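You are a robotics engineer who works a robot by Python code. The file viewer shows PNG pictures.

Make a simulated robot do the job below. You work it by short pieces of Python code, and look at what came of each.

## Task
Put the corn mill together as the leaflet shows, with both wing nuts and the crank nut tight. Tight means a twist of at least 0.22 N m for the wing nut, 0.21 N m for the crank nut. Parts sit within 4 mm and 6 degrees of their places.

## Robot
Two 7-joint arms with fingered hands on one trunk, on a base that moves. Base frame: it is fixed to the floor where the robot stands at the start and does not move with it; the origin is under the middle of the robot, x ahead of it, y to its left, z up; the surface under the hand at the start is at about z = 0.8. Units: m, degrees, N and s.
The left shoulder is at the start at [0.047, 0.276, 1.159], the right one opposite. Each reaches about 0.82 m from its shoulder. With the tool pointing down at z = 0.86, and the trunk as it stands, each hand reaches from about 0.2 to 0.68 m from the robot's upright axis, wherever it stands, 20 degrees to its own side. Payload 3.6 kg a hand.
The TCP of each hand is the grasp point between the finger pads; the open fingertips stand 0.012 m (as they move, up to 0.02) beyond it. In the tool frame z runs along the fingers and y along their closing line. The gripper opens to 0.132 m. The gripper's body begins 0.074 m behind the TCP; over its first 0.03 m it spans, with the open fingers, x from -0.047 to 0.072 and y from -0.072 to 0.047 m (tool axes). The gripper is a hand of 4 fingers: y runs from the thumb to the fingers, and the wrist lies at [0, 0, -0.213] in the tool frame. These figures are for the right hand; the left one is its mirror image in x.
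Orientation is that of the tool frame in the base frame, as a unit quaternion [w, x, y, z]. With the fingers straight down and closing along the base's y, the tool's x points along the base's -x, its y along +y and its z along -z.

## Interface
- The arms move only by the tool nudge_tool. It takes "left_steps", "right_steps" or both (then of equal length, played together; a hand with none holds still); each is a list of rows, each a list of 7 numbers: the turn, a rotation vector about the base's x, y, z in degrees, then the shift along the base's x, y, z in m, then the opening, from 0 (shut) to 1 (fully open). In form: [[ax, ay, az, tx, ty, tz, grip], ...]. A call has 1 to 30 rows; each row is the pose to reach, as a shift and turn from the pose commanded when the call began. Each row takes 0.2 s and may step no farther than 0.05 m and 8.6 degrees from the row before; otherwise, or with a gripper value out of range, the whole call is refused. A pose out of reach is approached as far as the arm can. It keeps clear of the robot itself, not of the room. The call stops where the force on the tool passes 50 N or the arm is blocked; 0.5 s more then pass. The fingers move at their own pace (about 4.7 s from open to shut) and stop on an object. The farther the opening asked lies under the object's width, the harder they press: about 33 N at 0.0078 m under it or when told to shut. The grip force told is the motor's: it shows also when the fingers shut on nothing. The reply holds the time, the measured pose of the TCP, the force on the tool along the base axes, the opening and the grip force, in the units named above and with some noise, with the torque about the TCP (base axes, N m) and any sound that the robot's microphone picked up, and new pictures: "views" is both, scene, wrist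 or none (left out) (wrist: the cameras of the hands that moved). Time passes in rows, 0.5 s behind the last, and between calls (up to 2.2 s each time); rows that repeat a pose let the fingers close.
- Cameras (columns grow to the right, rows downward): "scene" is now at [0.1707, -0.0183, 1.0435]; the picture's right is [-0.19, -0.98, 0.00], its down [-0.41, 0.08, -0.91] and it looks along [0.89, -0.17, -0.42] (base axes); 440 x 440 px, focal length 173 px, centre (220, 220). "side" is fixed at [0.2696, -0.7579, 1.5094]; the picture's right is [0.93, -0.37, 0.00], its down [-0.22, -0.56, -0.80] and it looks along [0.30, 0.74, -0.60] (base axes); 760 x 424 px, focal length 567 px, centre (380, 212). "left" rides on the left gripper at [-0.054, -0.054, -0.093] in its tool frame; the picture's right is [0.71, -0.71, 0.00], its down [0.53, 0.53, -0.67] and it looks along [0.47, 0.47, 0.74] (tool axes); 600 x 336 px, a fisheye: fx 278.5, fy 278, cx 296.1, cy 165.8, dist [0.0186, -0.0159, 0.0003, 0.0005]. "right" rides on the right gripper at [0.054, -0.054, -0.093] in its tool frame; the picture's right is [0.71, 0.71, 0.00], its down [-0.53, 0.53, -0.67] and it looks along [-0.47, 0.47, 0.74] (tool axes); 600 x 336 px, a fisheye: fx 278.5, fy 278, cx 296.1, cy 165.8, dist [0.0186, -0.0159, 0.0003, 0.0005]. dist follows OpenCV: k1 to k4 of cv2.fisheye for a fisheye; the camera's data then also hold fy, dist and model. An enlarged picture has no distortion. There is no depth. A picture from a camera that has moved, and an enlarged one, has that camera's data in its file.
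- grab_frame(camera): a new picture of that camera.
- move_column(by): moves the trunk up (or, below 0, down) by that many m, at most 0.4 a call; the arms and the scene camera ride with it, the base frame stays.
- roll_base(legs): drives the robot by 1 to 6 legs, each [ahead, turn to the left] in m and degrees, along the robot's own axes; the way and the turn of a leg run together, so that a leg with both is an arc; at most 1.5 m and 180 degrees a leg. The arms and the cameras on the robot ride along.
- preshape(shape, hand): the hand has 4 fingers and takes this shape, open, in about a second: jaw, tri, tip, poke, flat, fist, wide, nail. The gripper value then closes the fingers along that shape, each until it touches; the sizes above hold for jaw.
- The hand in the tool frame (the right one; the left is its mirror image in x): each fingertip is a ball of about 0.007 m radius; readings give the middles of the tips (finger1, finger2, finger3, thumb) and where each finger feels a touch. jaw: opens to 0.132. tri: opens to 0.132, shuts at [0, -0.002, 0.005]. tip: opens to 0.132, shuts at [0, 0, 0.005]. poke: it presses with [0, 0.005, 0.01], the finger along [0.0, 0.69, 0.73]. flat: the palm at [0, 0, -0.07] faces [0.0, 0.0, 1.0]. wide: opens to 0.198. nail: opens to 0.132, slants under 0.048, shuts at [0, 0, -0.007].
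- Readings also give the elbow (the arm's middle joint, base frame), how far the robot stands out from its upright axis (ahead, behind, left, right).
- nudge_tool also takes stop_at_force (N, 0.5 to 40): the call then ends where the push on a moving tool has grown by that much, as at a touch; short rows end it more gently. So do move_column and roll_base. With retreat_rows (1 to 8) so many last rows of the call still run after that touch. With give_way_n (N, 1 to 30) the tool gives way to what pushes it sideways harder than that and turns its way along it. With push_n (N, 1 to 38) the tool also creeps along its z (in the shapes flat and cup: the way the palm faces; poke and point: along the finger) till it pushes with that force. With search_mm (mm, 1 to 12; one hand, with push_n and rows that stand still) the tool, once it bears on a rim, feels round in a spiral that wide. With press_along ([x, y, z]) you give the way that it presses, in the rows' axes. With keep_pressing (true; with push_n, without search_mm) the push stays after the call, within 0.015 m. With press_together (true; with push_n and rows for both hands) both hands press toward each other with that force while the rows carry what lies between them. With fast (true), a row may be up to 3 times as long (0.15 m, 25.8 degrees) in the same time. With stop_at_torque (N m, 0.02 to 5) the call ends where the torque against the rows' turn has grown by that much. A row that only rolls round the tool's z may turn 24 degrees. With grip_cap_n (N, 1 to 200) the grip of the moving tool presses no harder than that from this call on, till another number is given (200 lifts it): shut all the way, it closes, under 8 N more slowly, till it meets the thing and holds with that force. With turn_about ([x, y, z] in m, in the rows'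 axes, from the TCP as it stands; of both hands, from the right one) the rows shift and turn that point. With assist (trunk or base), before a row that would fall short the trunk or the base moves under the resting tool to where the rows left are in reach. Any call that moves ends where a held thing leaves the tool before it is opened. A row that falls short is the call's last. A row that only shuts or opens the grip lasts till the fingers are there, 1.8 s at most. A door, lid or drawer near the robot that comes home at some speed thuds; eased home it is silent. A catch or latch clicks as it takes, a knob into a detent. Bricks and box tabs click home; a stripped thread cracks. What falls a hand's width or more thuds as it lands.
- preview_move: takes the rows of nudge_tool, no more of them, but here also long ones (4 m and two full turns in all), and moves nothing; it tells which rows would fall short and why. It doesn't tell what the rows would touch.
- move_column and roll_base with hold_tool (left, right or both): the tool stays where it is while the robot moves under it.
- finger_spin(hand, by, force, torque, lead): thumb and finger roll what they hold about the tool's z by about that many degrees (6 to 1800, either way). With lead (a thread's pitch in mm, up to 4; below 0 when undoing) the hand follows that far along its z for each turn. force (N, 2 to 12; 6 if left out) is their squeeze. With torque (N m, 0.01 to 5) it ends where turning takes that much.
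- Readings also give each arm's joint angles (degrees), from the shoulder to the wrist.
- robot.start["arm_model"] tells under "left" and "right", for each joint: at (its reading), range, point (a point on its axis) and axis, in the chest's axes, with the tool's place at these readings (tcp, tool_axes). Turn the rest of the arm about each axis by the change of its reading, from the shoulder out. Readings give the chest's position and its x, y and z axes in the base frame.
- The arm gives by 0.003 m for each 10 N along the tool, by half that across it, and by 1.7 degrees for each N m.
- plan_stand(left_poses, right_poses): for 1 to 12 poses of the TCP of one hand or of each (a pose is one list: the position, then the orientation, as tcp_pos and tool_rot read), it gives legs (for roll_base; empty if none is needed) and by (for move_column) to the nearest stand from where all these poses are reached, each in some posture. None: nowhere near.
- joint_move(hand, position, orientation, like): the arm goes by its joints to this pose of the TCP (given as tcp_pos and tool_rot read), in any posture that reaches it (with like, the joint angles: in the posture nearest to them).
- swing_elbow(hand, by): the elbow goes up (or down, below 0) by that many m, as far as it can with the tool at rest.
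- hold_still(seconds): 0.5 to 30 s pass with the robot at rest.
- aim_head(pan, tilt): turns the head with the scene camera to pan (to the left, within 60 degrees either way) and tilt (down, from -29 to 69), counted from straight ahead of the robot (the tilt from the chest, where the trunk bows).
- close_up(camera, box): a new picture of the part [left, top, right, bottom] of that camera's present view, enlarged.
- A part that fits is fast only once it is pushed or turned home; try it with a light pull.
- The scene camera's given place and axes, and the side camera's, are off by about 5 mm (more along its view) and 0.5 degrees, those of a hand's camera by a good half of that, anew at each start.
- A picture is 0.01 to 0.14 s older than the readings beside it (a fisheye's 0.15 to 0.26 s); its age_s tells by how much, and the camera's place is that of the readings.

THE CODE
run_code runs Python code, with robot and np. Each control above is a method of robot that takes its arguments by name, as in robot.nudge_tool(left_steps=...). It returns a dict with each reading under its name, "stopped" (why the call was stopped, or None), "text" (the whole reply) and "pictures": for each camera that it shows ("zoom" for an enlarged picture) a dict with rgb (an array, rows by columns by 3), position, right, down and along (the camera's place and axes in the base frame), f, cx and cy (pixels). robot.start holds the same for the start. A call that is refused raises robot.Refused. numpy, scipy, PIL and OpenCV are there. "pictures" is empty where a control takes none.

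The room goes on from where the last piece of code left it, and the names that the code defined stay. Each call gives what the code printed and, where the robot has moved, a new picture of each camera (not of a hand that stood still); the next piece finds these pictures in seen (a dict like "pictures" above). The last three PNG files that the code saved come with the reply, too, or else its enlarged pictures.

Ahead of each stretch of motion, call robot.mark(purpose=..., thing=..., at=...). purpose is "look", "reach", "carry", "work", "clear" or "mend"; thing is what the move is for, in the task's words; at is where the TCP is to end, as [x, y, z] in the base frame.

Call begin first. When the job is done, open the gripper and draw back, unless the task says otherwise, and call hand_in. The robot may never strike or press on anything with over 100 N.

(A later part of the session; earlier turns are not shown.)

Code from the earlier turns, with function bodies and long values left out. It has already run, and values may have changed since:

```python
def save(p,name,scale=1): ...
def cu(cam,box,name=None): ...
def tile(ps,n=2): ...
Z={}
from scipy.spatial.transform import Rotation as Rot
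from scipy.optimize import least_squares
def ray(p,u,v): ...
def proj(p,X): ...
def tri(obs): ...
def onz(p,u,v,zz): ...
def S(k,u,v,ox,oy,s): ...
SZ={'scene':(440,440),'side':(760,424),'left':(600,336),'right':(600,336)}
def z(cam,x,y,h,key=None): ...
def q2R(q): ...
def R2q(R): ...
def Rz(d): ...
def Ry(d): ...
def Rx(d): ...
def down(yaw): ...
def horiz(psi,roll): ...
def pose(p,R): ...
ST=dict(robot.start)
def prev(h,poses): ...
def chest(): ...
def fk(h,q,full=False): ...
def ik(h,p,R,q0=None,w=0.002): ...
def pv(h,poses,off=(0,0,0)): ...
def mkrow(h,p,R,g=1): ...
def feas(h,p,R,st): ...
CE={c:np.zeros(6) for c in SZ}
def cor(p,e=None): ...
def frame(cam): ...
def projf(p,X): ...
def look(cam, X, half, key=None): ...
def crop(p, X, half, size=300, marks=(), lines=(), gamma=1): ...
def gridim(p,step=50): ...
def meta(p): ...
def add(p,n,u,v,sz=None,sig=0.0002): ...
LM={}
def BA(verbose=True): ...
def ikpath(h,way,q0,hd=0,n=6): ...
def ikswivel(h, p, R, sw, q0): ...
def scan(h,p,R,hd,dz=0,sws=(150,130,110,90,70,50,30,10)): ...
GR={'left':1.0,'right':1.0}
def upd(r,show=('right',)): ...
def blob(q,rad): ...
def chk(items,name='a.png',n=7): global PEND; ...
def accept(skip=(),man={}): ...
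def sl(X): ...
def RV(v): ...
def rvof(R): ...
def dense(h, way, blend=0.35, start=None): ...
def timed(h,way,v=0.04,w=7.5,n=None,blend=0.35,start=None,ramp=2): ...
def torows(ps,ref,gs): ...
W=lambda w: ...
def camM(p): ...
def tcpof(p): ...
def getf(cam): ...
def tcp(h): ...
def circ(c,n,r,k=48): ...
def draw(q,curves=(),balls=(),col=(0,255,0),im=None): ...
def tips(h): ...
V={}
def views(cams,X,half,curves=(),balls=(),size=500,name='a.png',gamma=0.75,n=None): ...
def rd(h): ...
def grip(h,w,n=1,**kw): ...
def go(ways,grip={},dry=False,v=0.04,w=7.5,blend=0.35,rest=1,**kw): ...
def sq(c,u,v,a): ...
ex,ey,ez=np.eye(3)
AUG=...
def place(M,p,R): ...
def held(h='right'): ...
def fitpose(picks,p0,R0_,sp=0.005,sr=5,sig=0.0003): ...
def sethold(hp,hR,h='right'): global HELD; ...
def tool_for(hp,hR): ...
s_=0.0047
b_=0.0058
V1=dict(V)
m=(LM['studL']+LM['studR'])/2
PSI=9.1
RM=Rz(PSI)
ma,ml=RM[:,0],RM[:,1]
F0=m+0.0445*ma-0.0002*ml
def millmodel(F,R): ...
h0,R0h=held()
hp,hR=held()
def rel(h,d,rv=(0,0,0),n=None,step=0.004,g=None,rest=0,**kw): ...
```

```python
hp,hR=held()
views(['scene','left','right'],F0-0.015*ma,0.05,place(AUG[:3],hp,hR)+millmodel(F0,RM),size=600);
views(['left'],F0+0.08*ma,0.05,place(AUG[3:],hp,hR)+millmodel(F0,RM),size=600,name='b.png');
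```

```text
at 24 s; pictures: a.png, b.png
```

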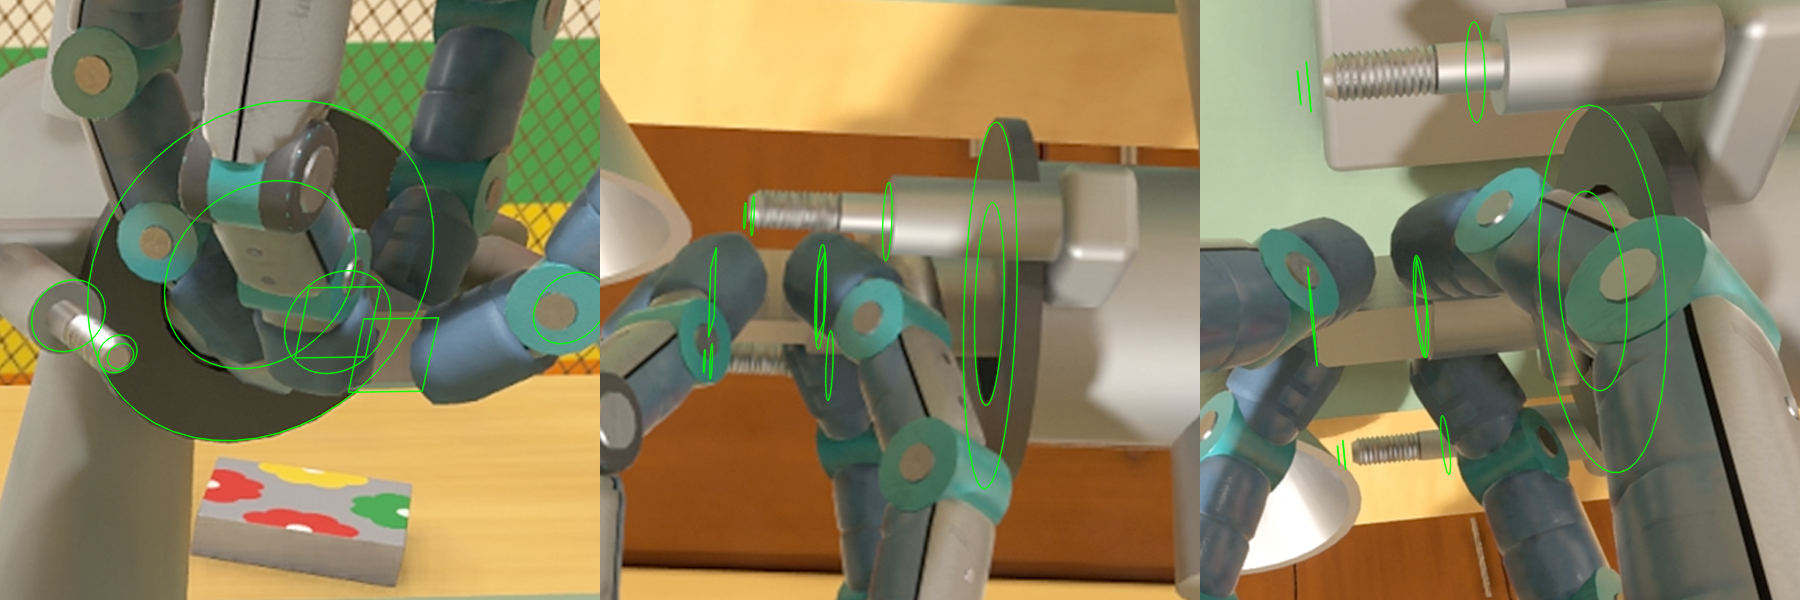

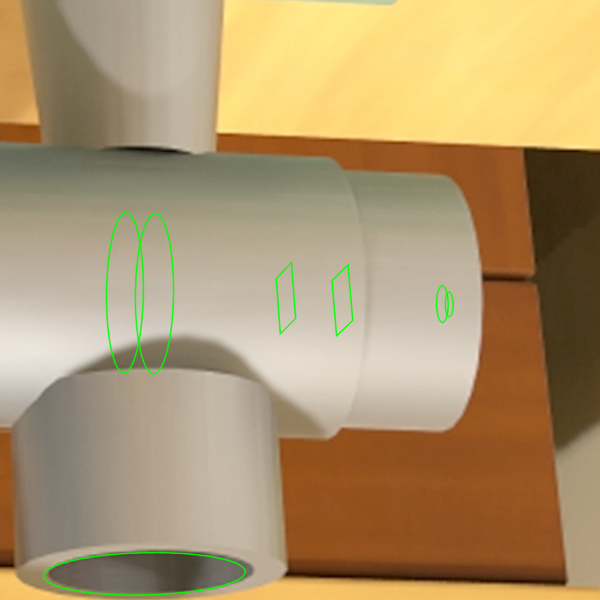

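```python
robot.mark(purpose='work',thing='auger',at=(F0-0.03*ma).tolist())
r=upd(robot.nudge_tool(right_steps=[[0,0,0,0,0,0,0]]*10,push_n=5,search_mm=3,press_along=ma.tolist()))
print(RM.T@(held()[0]-F0))
hp,hR=held()
i1=views(['left','right'],F0-0.015*ma,0.05,place(AUG[:3],hp,hR)+millmodel(F0,RM),size=550,name=None)
i1+=views(['left'],F0+0.09*ma,0.05,place(AUG[3:],hp,hR)+millmodel(F0,RM),size=550,name=None);save(tile(i1,3),'a.png')
```

```text
t 42.6 stopped: None | left_mean force: [0.08, -0.04, 0.02] / right_mean force: [-2.77, -1.16, -3.36] / right_touch: [[0.0127, 0.002, 0.0063], [0.0039, 0.0169, 0.0073], [-0.0126, -0.0012, 0.004], [-0.0017, -0.0073, 0.0041]] / right joints allow a turn about the tool's z of: [230.0, -110.0] / the right tool went since the first touch: [0.0003, -0.0018, -0.0022]
  right [ 0.5073 -0.0958  0.9559] z [ 0.107 -0.101 -0.989] x [ 0.619  0.785 -0.013] F [-3.8, -0.7, -1.3] T [-0.01, 0.03, -0.03] w 0.0171 g 33.1 q [92.2, 60.4, -84.7, 109.0, -87.6, 84.5, -56.6]
[-0.0393 -0.0016 -0.0036]
at 43 s; pictures: scene, right, side, a.png
```

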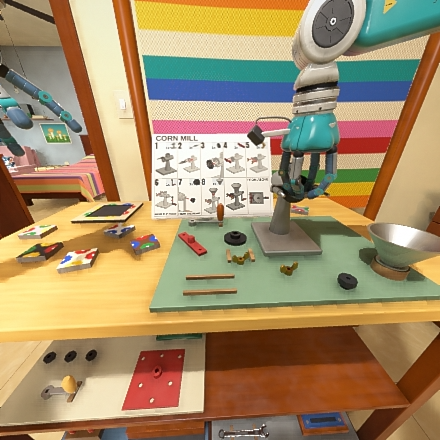

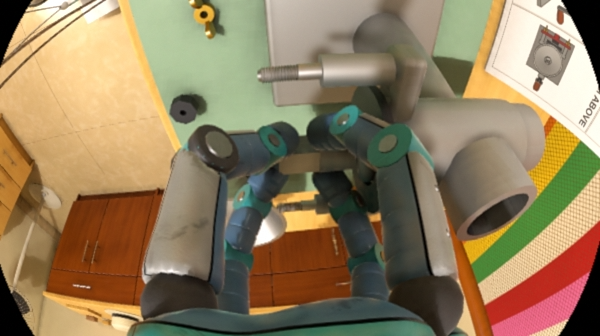

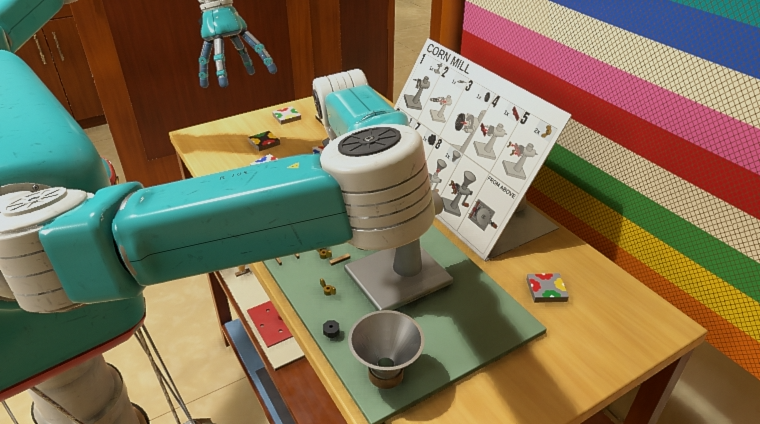

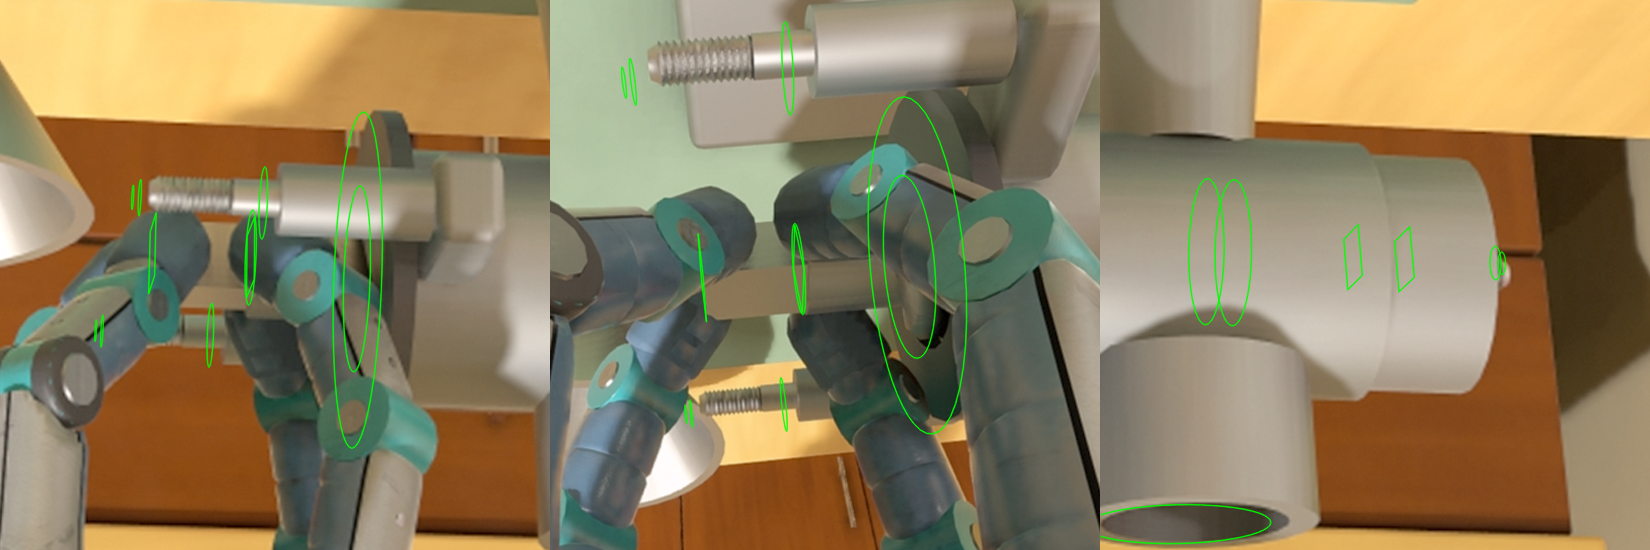

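```python
n=z('side',398,275,40)
a=Z['d_m2']['rgb'].mean(2);b=n['rgb'].mean(2)
save(np.stack([a,b,b],-1).astype(np.uint8),'b.png',1.5)
chk([('left',n) for n in ['wn1','barN','barF','disc','crankH','studL','sock']]+[('scene',n) for n in ['wn1','barN','disc','studL']]+[('right',n) for n in ['wn2','studL','sock']])
print(ST['chest position'],ST['chest axes'],tcp('left')[0])
```

```text
[0.0102, -0.0114, 1.1383] [[0.9494, 0.3124, -0.0329], [-0.3125, 0.9499, 0.0], [0.0312, 0.0103, 0.9995]] [0.3999 0.3262 1.0508]
at 43 s; pictures: b.png, a.png
```

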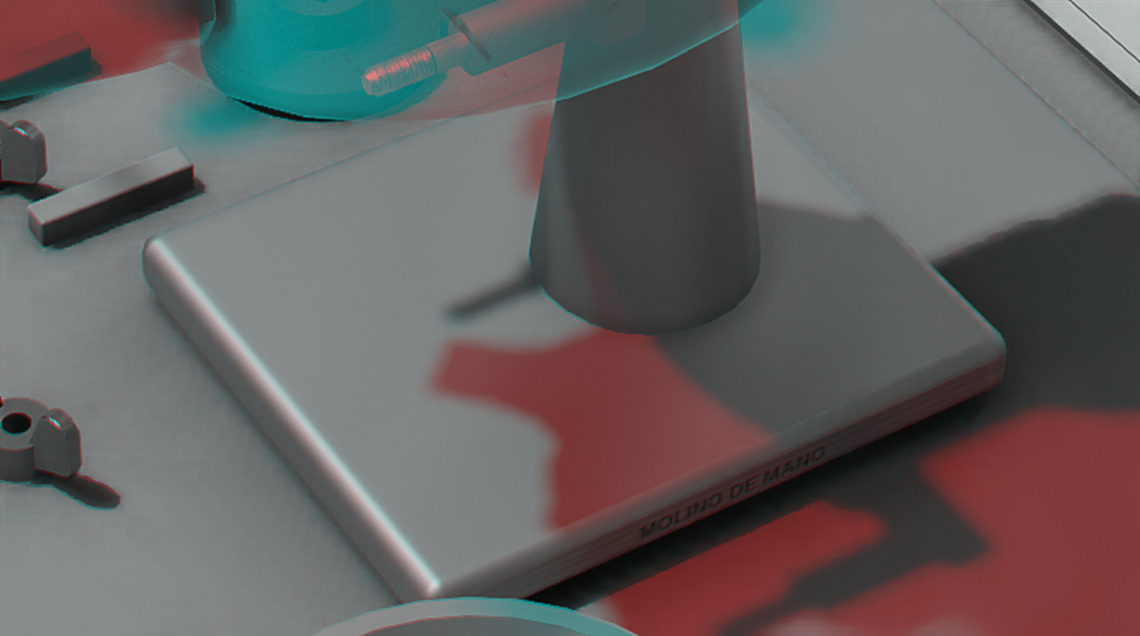

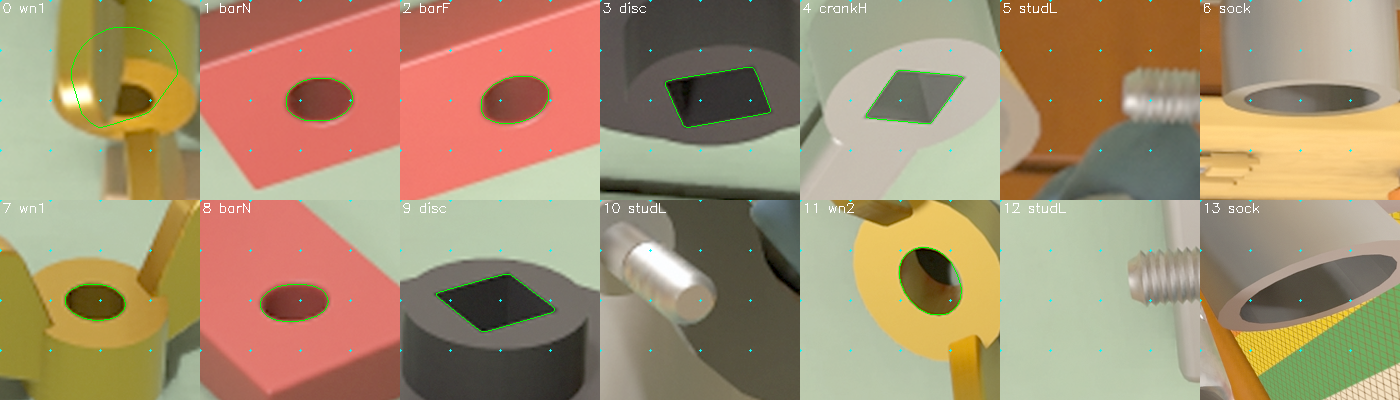

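```python
p,R=tcp('right')
d0=-0.003*ma+0.001*ml+0.001*ez
Rp=RV(-25*ml)@down(PSI+225);rv=rvof(Rp@R.T)
d1=-0.040*ma+0.0015*ml+0.0*ez
rows=[np.r_[0,0,0,d0,0],np.r_[0,0,0,d0,W(0.031)]]
for k in (0.15,0.4,0.7,0.9,1): rows.append(np.r_[rv*k,d0+(d1-d0)*k,W(0.031)])
rows.append(np.r_[rv,d1,W(0.004)]);GR['right']=W(0.004)
upd(robot.nudge_tool(right_steps=[[float(x) for x in r] for r in rows]))
i1=views(['scene','left','right'],F0-0.04*ma,0.05,millmodel(F0,RM),size=550)
```

```text
t 46.7 stopped: None | right joints allow a turn about the tool's z of: [220.0, -140.0]
  right [ 0.4692 -0.1003  0.9579] z [ 0.411  0.07  -0.909] x [0.521 0.8   0.297] F [-0.8, 0.3, -0.1] T [-0.03, 0.0, -0.02] w 0.0027 g 0.0 q [90.2, 68.2, -84.9, 134.4, -111.4, 78.7, -36.6]
at 47 s; pictures: scene, right, side, a.png
```

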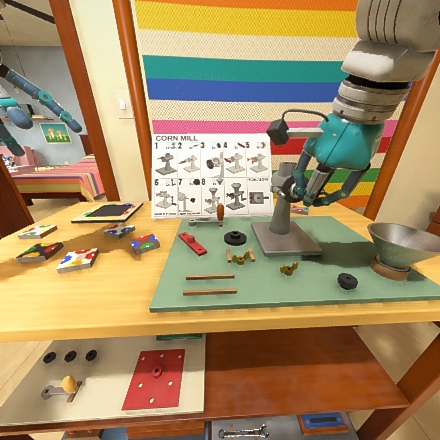

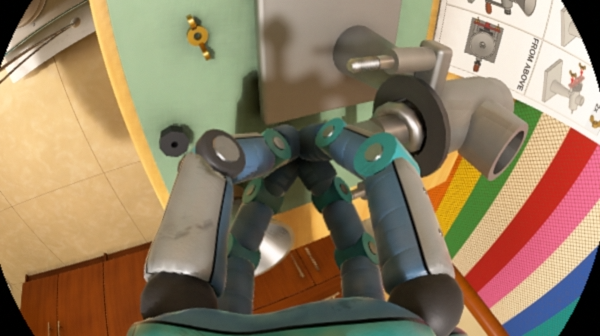

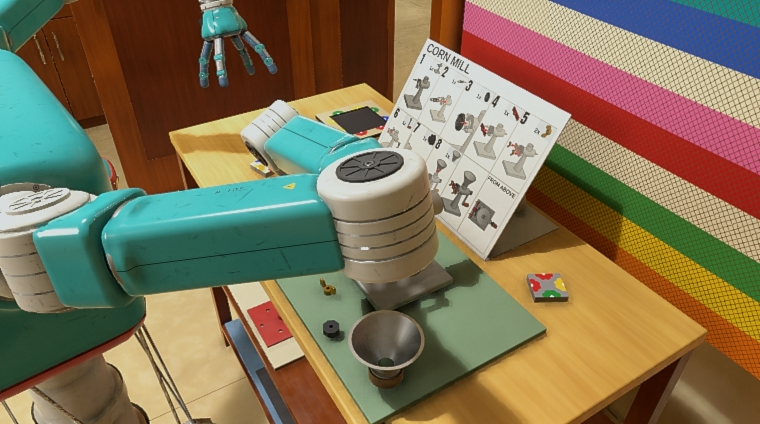

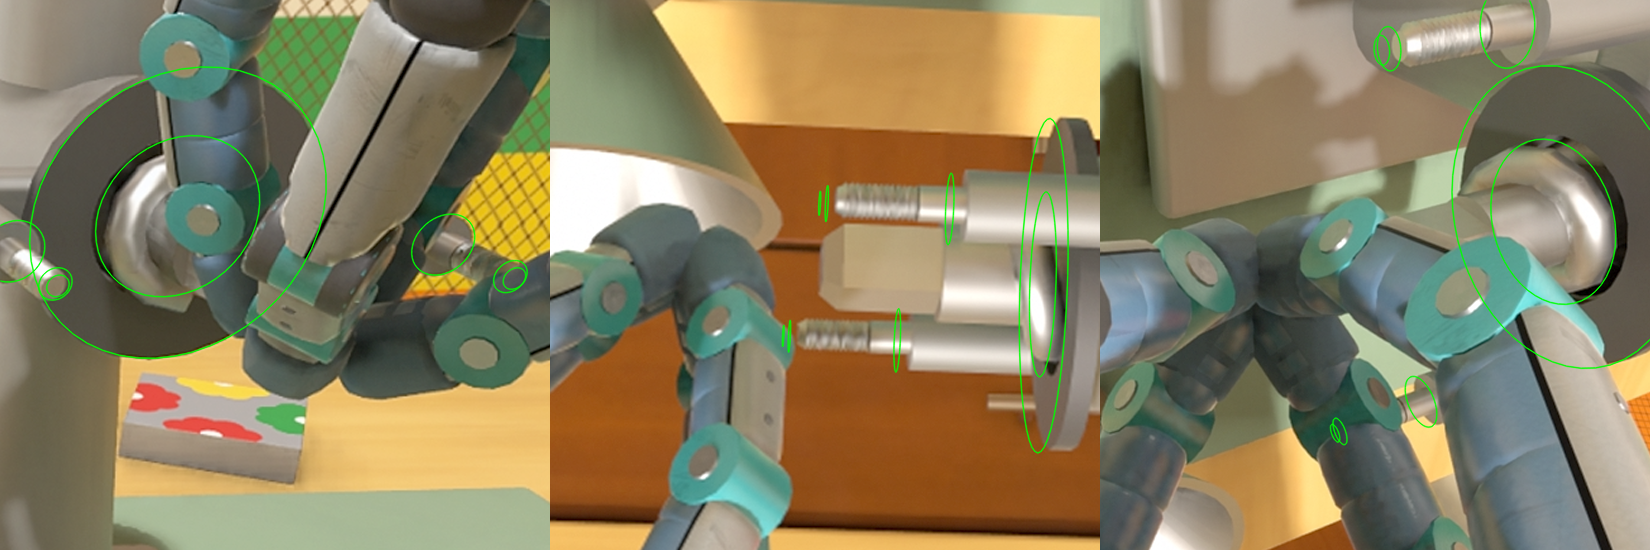

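```python
r=rel('right',0.042*ma-0.0015*ez,step=0.003,stop_at_force=7)
print(RM.T@(tcp('right')[0]-F0))
i1=views(['left','right'],F0-0.02*ma,0.05,millmodel(F0,RM),size=550,name=None)
i1+=views(['left'],F0+0.11*ma,0.05,millmodel(F0,RM),size=550,name=None);save(tile(i1,3),'a.png')
```

```text
t 50.4 stopped: stopped in row 15 (right hand): the force on the tool changed by as much as was asked; the commanded pose now lies on the row's line, as far along as the tool got | right_touch: [-, [0.0027, 0.0103, 0.0082], -, -] / right joints allow a turn about the tool's z of: [230.0, -130.0] / stopped in row 15 (right hand): the force on the tool changed by as much as was asked; the commanded pose now lies on the row's line, as far along as the tool got
  right [ 0.504  -0.096   0.9556] z [ 0.411  0.069 -0.909] x [0.521 0.8   0.296] F [-5.0, -0.6, 0.7] T [0.02, 0.04, -0.02] w 0.0043 g 0.2 q [89.2, 67.4, -84.7, 127.1, -110.8, 76.3, -42.9]
[-0.0328  0.0043  0.0026]
at 50 s; pictures: scene, right, side, a.png
```

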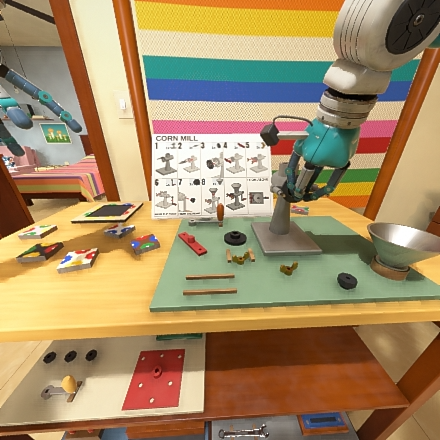

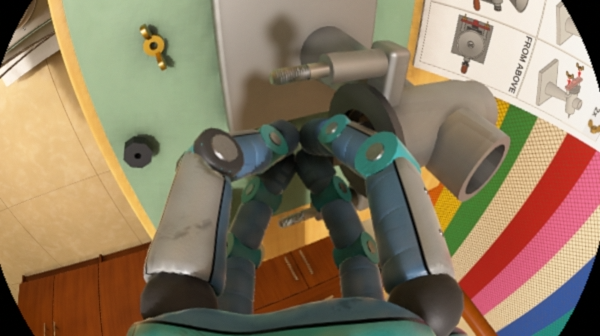

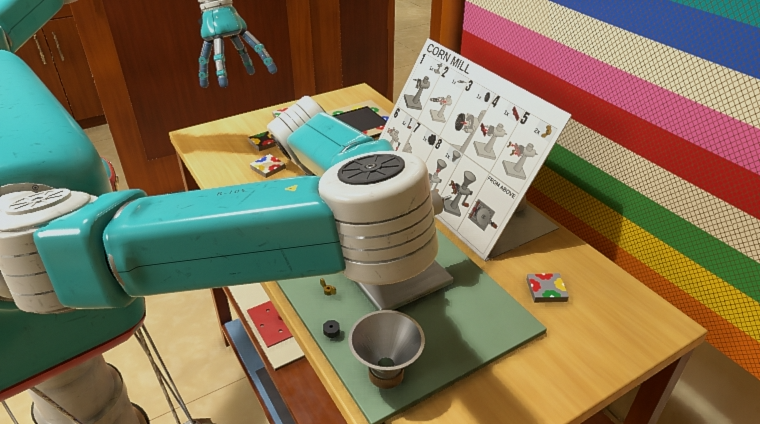

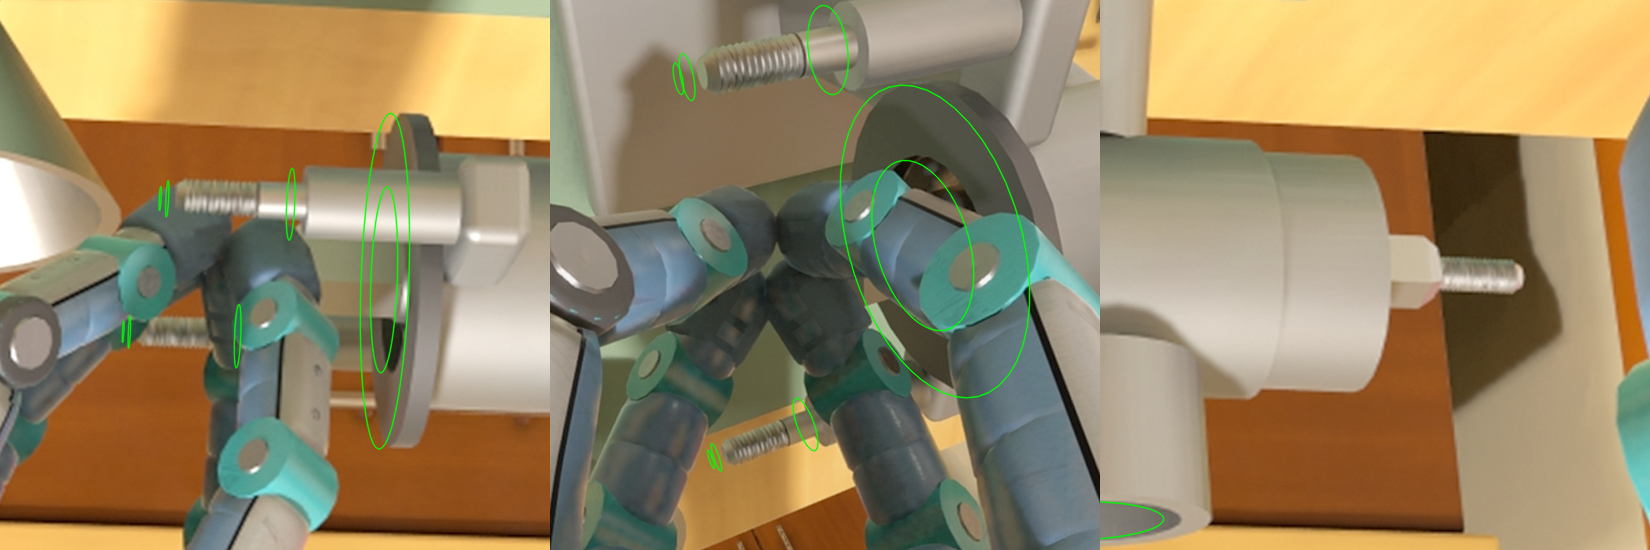

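```python
BO=np.array([-0.0026,-0.0004,0.0]);BOT={}
def cor(p,e=None):
    e=CE[p['cam']] if e is None else e
    M=camM(p);M2=M@Rot.from_rotvec(e[:3]).as_matrix()
    bo=BOT.get(p.get('t'),0) if p['cam']!='side' else 0
    q=dict(p);q.update(position=p['position']+M@e[3:]+bo+SH.get((p['cam'],p.get('t')),0),right=M2[:,0],down=M2[:,1],along=M2[:,2]);return q
SH={}
def stamp(p,cam):
    p['cam']=cam;p['t']=ST['t'];BOT.setdefault(ST['t'],BO.copy());return p
def z(cam,x,y,h,key=None):
    W_,H=SZ[cam]; w=h*1.79 if cam=='side' else h
    h=min(h,H/2);w=min(w,W_/2)
    x=min(max(x,w),W_-w); y=min(max(y,h),H-h)
    p=stamp(cu(cam,[int(round(b)) for b in [x-w,y-h,x+w,y+h]]),cam)
    if key: Z[key]=p
    return p
def frame(cam): return stamp(robot.grab_frame(camera=cam)['pictures'][cam],cam)
def tcp(h):
    f=getf(h);p,R=tcpof(f);return p+BOT.get(f.get('t'),0)+SH.get((h,f.get('t')),0),R
cur=tcp;FR={}
Gd=LM['disc']+[0,0,0.0025];Rd=down(169.5)
p,R=tcp('right')
ways={'right':[(p-0.03*ma+0.012*ez,R),(np.array([0.485,-0.06,1.0]),RV(-10*ml)@down(205)),(np.array([Gd[0],Gd[1]+0.012,0.985]),Rd),(Gd+0.045*ez,Rd)]}
if go(ways,{'right':W(0.04)},dry=True):
    robot.mark(purpose='reach',thing='grinding disc',at=Gd.tolist())
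    go(ways,{'right':W(0.04)},v=0.03)
chk([('right',n) for n in ['disc','wn1','wn2','barN']]+[('left',n) for n in ['barN','barF','disc']]+[('scene',n) for n in ['wn1','wn2','cn','barN','disc']],n=6)
save(tile(views(['left','right'],LM['disc'],0.04,balls=tips('right'),name=None)+views(['scene'],F0-0.01*ma,0.03,millmodel(F0,RM),name=None),3),'b.png')
```

```text
14 rows: every row is in reach
t 53.9 stopped: None | right joints allow a turn about the tool's z of: [180.0, -160.0]
  right [0.5535 0.0278 0.8787] z [ 0.001 -0.    -1.   ] x [ 0.982 -0.188  0.001] F [-0.3, 0.2, -0.4] T [0.03, 0.05, -0.01] w 0.0392 g 0.1 q [86.7, 35.4, -84.5, 74.1, -86.2, 78.1, -5.7]
  miss [ 0.1  1.  -2.2] [-0.02 -0.05 -0.31]
at 54 s; pictures: scene, right, side, a.png, b.png
```

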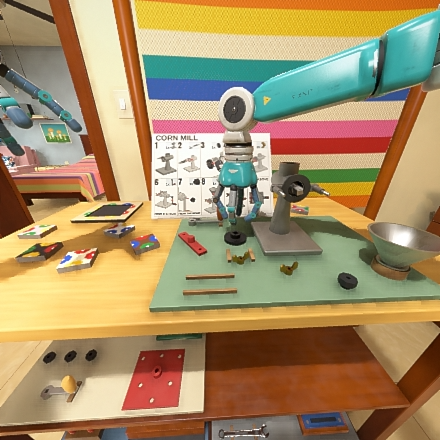

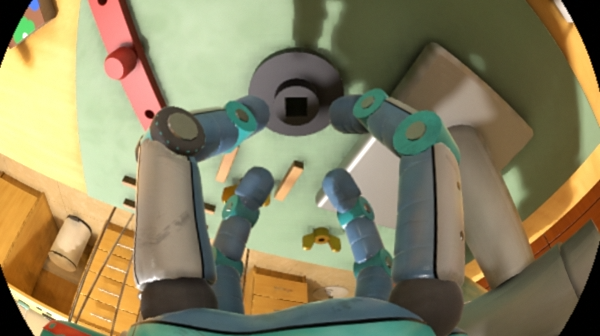

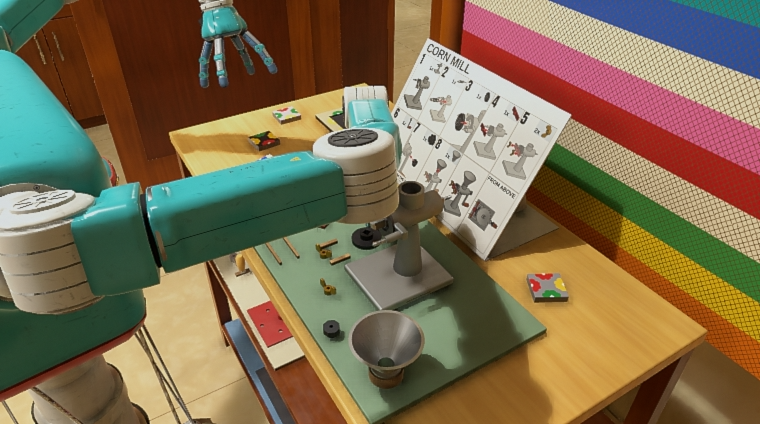

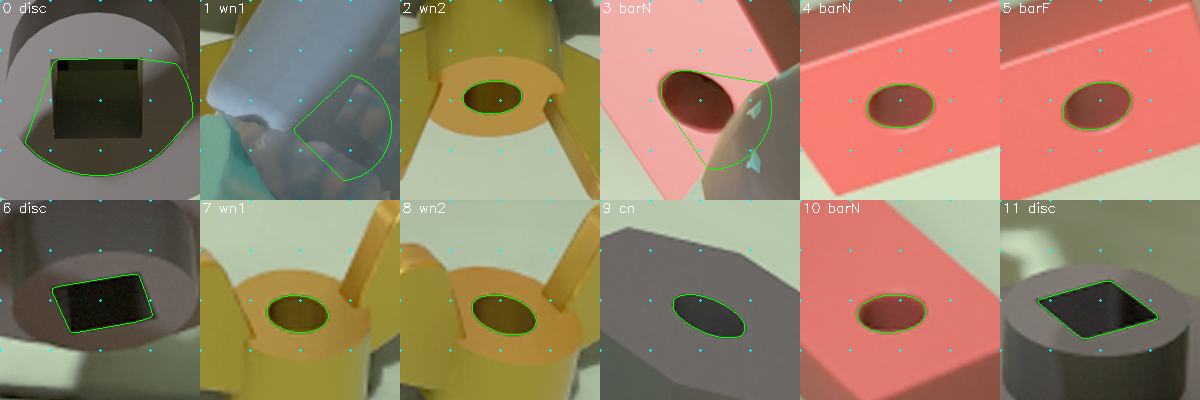

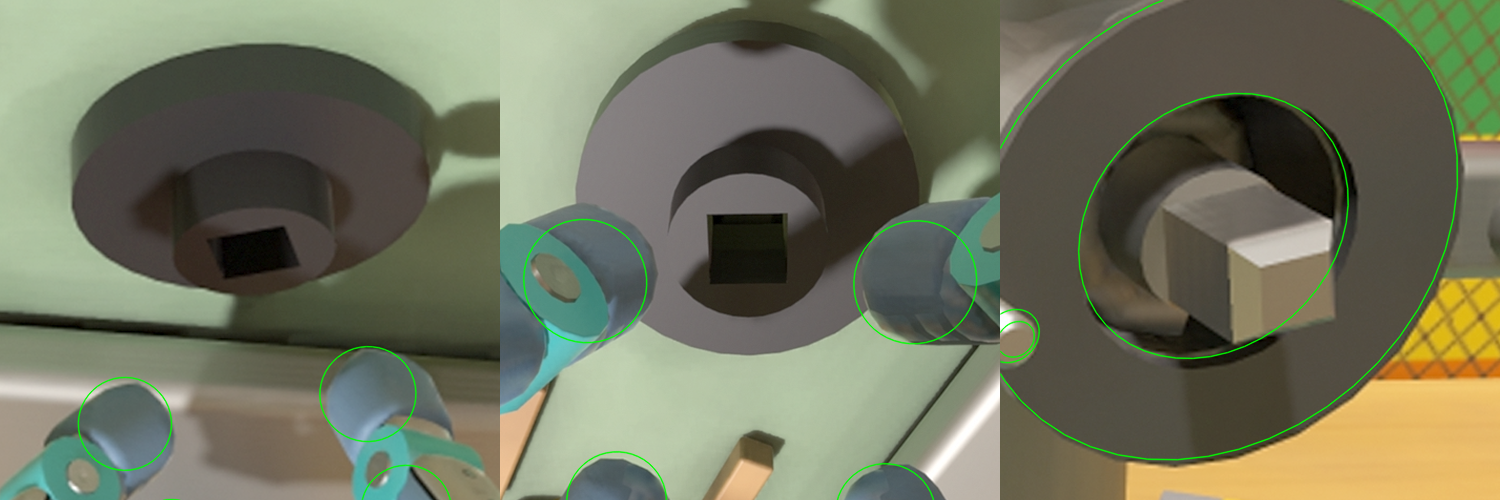

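```python
Vs=dict(V)
views(['left','side'],F0-0.01*ma,0.03,millmodel(F0,RM),name='b.png');Vs.update(left=V['left'],side=V['side'])
go({'right':[(Gd+0.007*ez,Rd)]},v=0.018,rest=0)
r=rel('right',-0.0085*ez,step=0.002,stop_at_force=2.5)
print(tcp('right')[0]-LM['disc'])
views(['scene','left','right'],LM['disc'],0.04,balls=tips('right'));
```

```text
t 55.2 stopped: None | right joints allow a turn about the tool's z of: [180.0, -160.0]
  right [0.557  0.0262 0.8463] z [-0.    -0.002 -1.   ] x [ 0.984 -0.179  0.   ] F [0.2, -0.3, 0.3] T [-0.01, 0.01, 0.02] w 0.0392 g 0.2 q [83.8, 33.7, -85.7, 71.7, -88.0, 75.5, -7.3]
  miss [ 3.5 -0.5  3.4] [-0.09  0.01  0.17]
t 56.6 stopped: None | right joints allow a turn about the tool's z of: [180.0, -160.0]
  right [0.5538 0.028  0.8359] z [-0.  0. -1.] x [ 0.984 -0.178 -0.001] F [-0.3, 0.0, -0.2] T [-0.03, 0.04, 0.02] w 0.0392 g 0.1 q [83.0, 33.1, -86.0, 71.3, -88.6, 74.6, -7.2]
[0.0003 0.0013 0.0026]
at 57 s; pictures: scene, right, side, b.png, a.png
```

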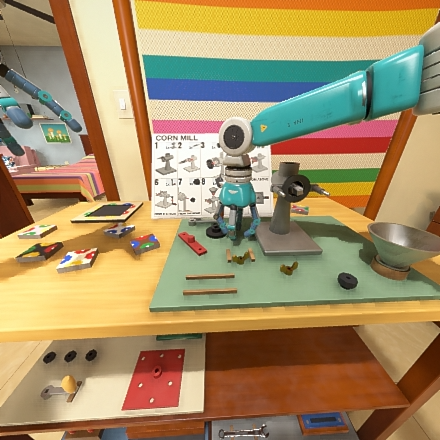

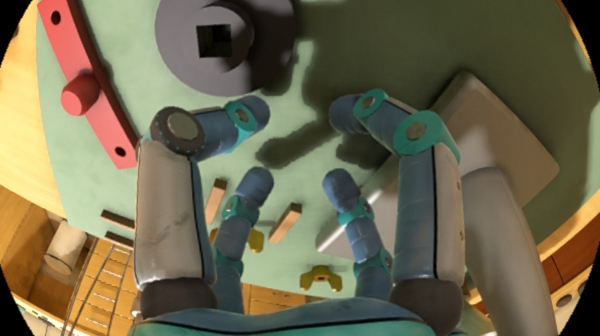

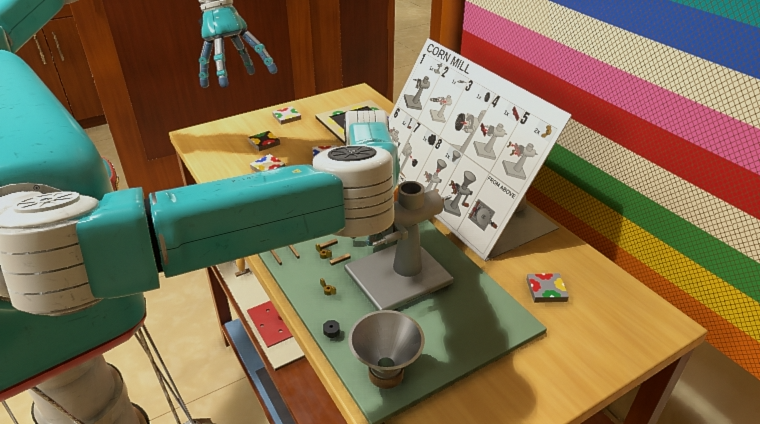

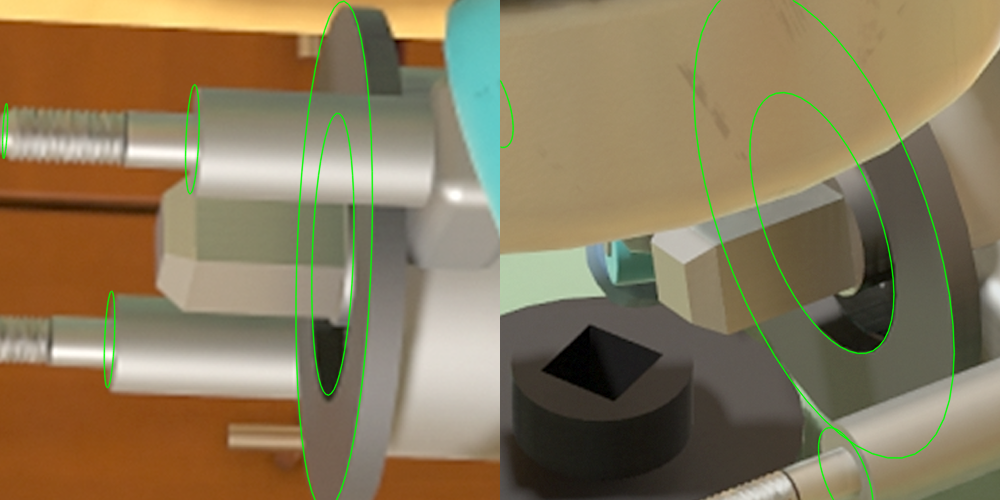

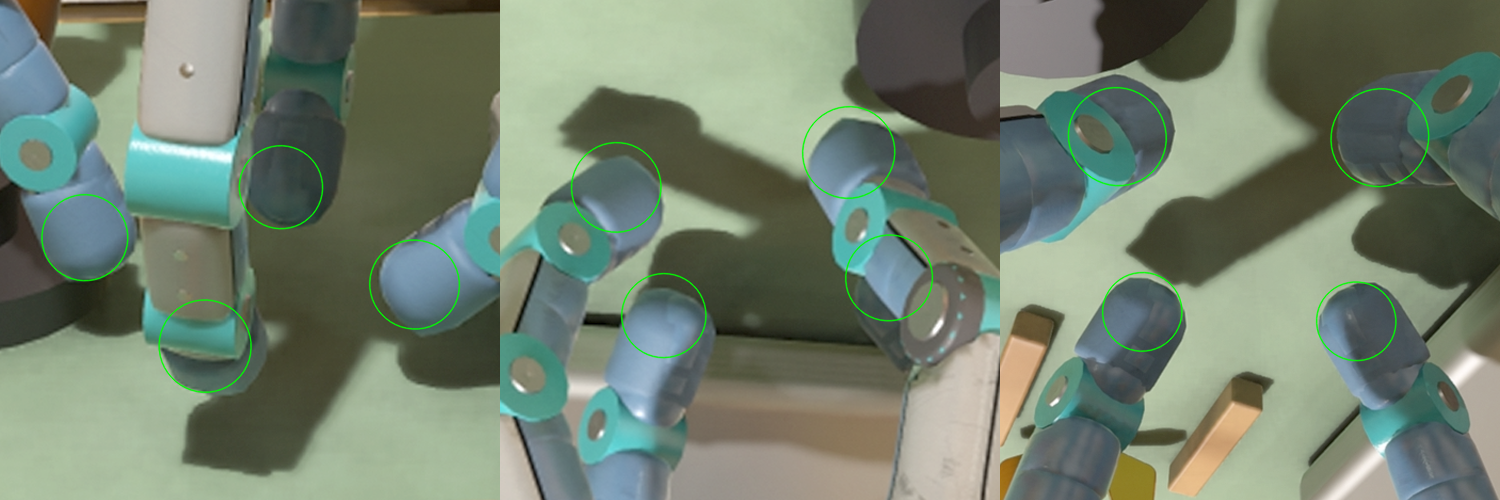

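```python
def onzf(cam,u,v,zz):
    c=cor(getf(cam));s=least_squares(lambda x:projf(c,np.r_[x,zz])-[u,v],c['position'][:2]+0.1*c['along'][:2]);return np.r_[s.x,zz]
X=onzf('right',214,41,LM['disc'][2]);print(X)
ims=views(['scene','left','right'],X,0.02,gamma=0.5)
save(tile([gridim(i) for i in ims],3),'a.png')
save(getf('left'),'b.png',2)
chk([('right',n) for n in ['barF','wn2','barN']]+[('left',n) for n in ['barN','barF','crankH']]+[('scene',n) for n in ['wn1','wn2','cn','barN','crankH']],n=6,name='c.png')
```

```text
[0.5801 0.0808 0.8334]
at 57 s; pictures: a.png, b.png, c.png
```

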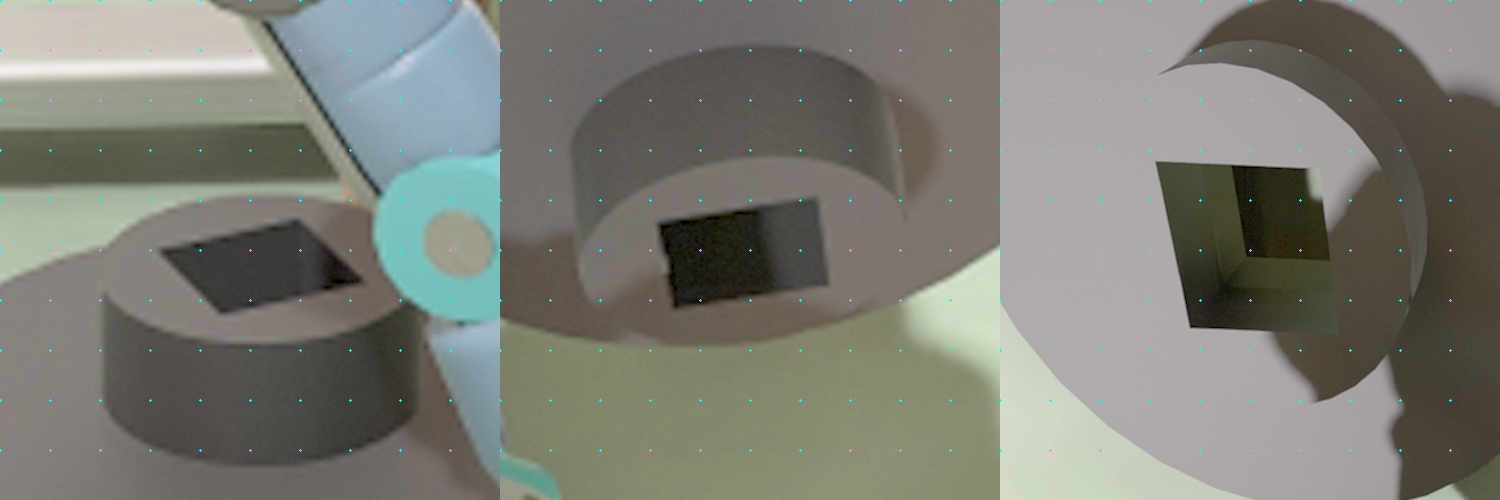

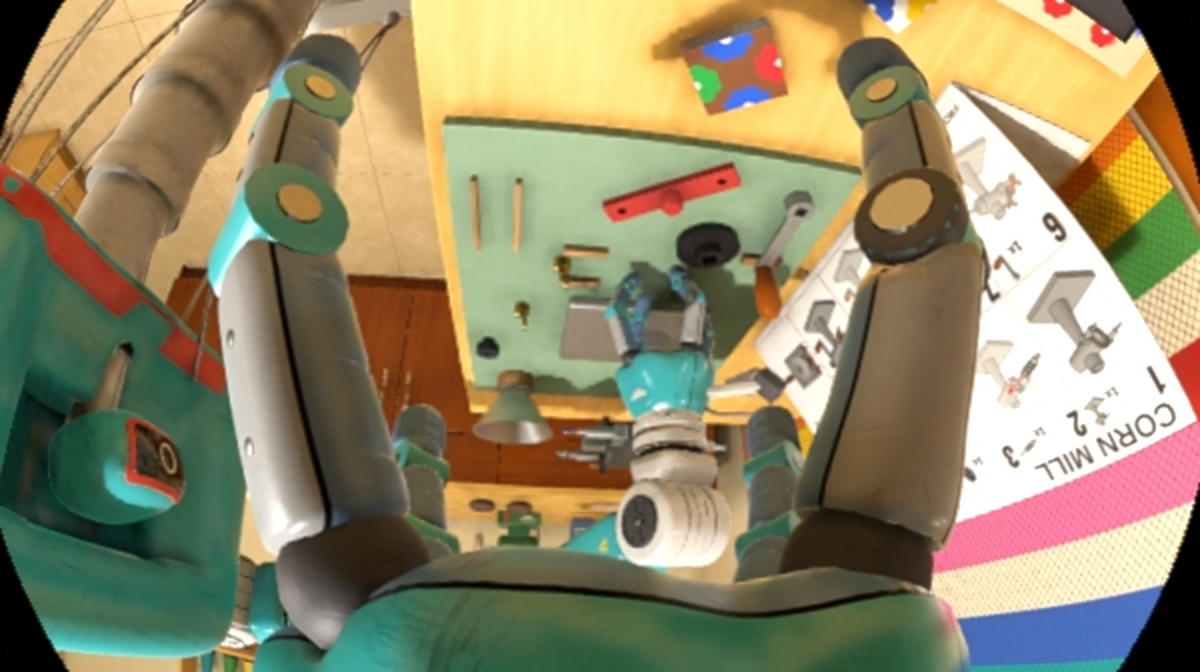

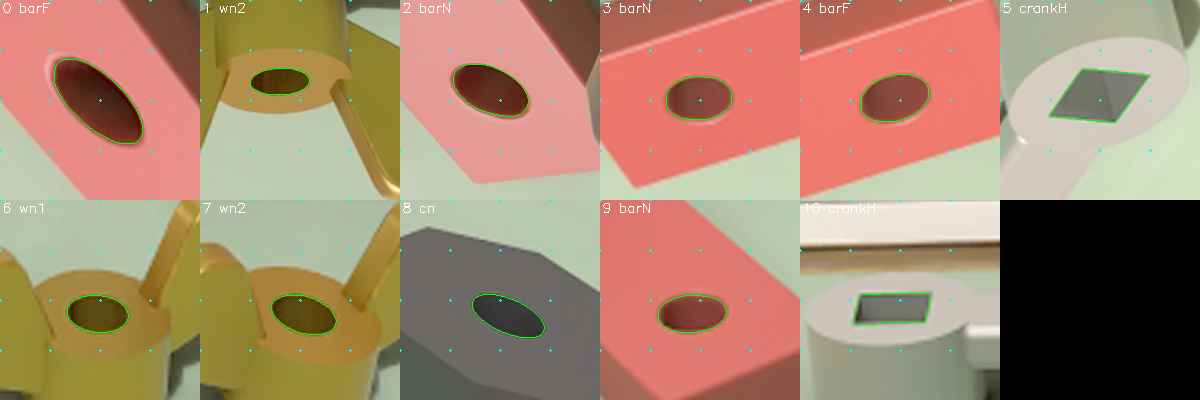

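```python
c=cor(V['right']);cs=[onz(c,u-1000,v,X[2]) for u,v in[(1156,161),(1318,168),(1339,334),(1190,327)]]
c=cor(V['left']);cl=[onz(c,u-500,v,X[2]) for u,v in[(658,225),(817,198),(829,284),(674,310)]]
def sqang(cs):
    m=np.mean(cs,0);return m,np.degrees(np.angle(sum(np.exp(4j*np.arctan2(*(c-m)[[1,0]])) for c in cs))/4)+45
print(sqang(cs),sqang(cl))
DP=(sqang(cs)[0]+sqang(cl)[0])/2;DA=(sqang(cs)[1]+sqang(cl)[1])/2
Gd=DP+[0,0,0.0025];Rd=down(DA+115)
p,R=tcp('right')
ways={'right':[(p+0.032*ez+0.1*(Gd-p),R),(Gd+0.03*ez,Rd),(Gd+0.014*ez,Rd)]}
if go(ways,dry=True):
    robot.mark(purpose='mend',thing='grinding disc',at=Gd.tolist())
    go(ways,v=0.02)
print(tcp('right')[0]-DP)
def discmodel(): return [sq(0*ez,ex,ey,0.0062),circ(0*ez,ez,0.0125),circ(-0.01*ez,ez,0.0287),circ(-0.018*ez,ez,0.0287)]
views(['scene','left','right'],DP,0.04,place(discmodel(),DP,Rz(DA)),balls=tips('right'));
```

```text
(array([0.5801, 0.0806, 0.8334]), np.float64(32.47682589068533)) (array([0.58  , 0.0801, 0.8334]), np.float64(33.42574836144091))
6 rows: every row is in reach
t 58.4 stopped: None | right joints allow a turn about the tool's z of: [170.0, -170.0]
  right [0.5812 0.0793 0.8509] z [ 0.     0.002 -1.   ] x [ 0.849 -0.528 -0.001] F [-0.5, -0.5, -0.3] T [0.01, -0.01, -0.04] w 0.0392 g 0.0 q [86.3, 20.2, -84.6, 48.7, -85.3, 77.8, 4.8]
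  miss [ 1.1 -1.1  1.1] [ 0.13 -0.02  0.16]
[ 0.0011 -0.0011  0.0176]
at 58 s; pictures: scene, right, side, a.png
```

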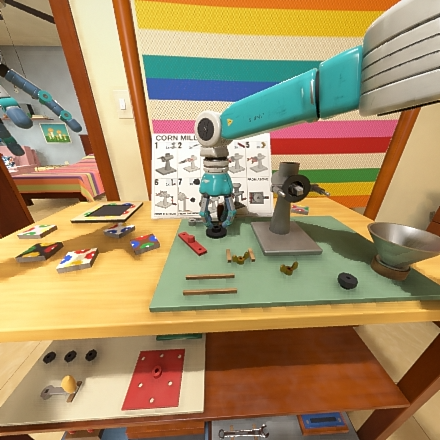

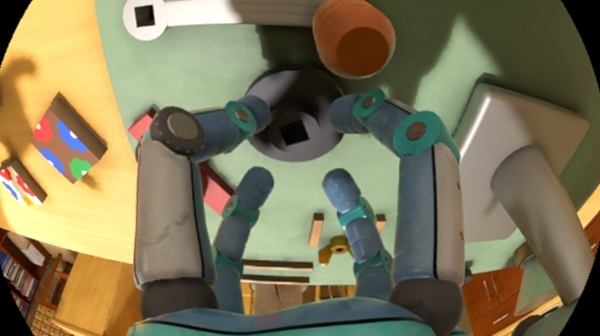

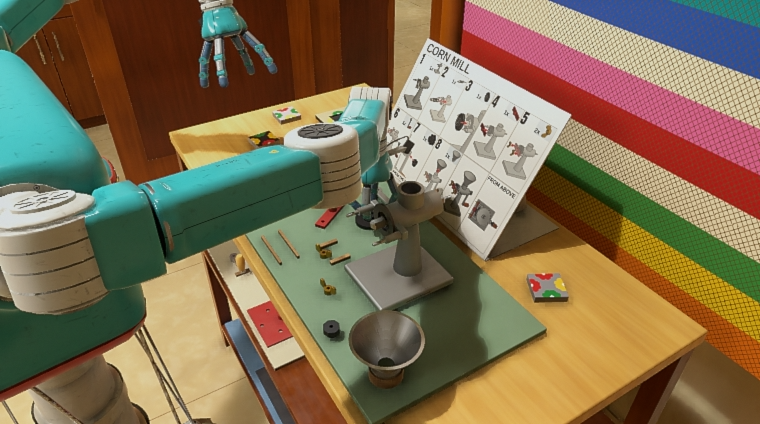

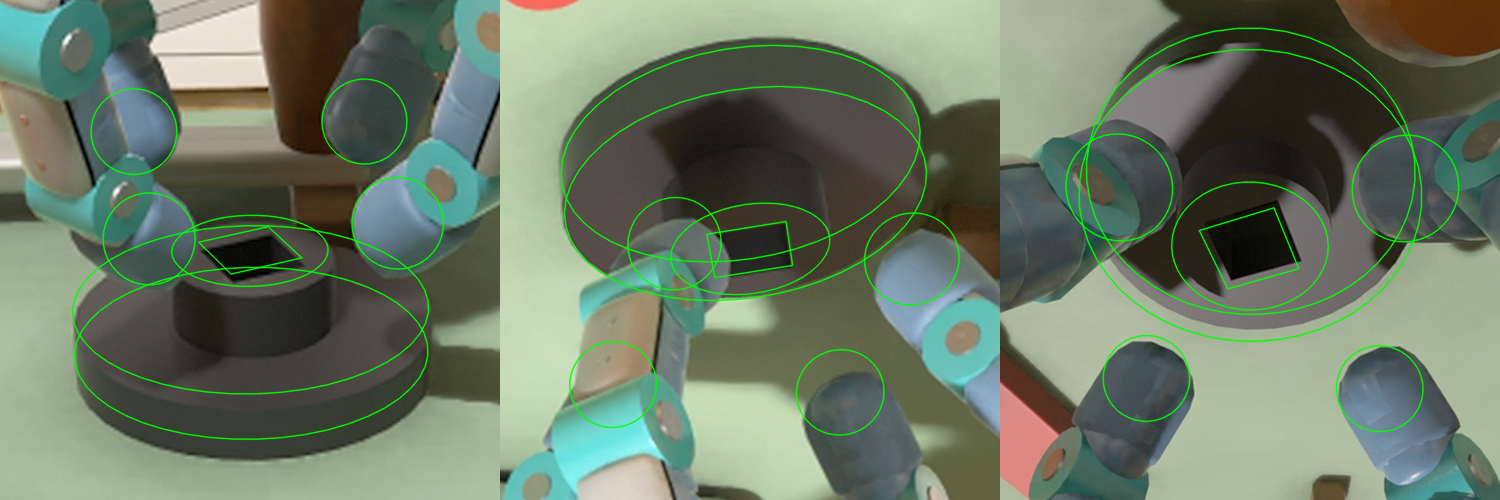

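```python
robot.mark(purpose='reach',thing='grinding disc',at=Gd.tolist())
r=rel('right',[-0.001,0.0007,-0.0175],step=0.004,stop_at_force=2.5)
print(tcp('right')[0]-DP)
q=crop(look('right',DP,0.04),DP,0.03,500,gamma=0.6);im0=draw(q,place(discmodel(),DP,Rz(DA))+[tcp('right')[0]*[1,1,0]+DP*[0,0,1]])
save(im0,'b.png')
```

```text
t 59.9 stopped: None | right_touch: [-, -, [-0.0251, -0.0001, 0.0126], -] / right joints allow a turn about the tool's z of: [170.0, -170.0]
  right [0.5816 0.0799 0.833 ] z [-0.001  0.002 -1.   ] x [ 0.849 -0.528 -0.002] F [-0.4, 0.0, 1.4] T [0.02, -0.02, 0.0] w 0.0392 g 0.0 q [84.9, 18.7, -85.1, 46.6, -85.9, 76.4, 3.9]
[ 0.0016 -0.0005 -0.0004]
at 60 s; pictures: scene, right, side, b.png
```

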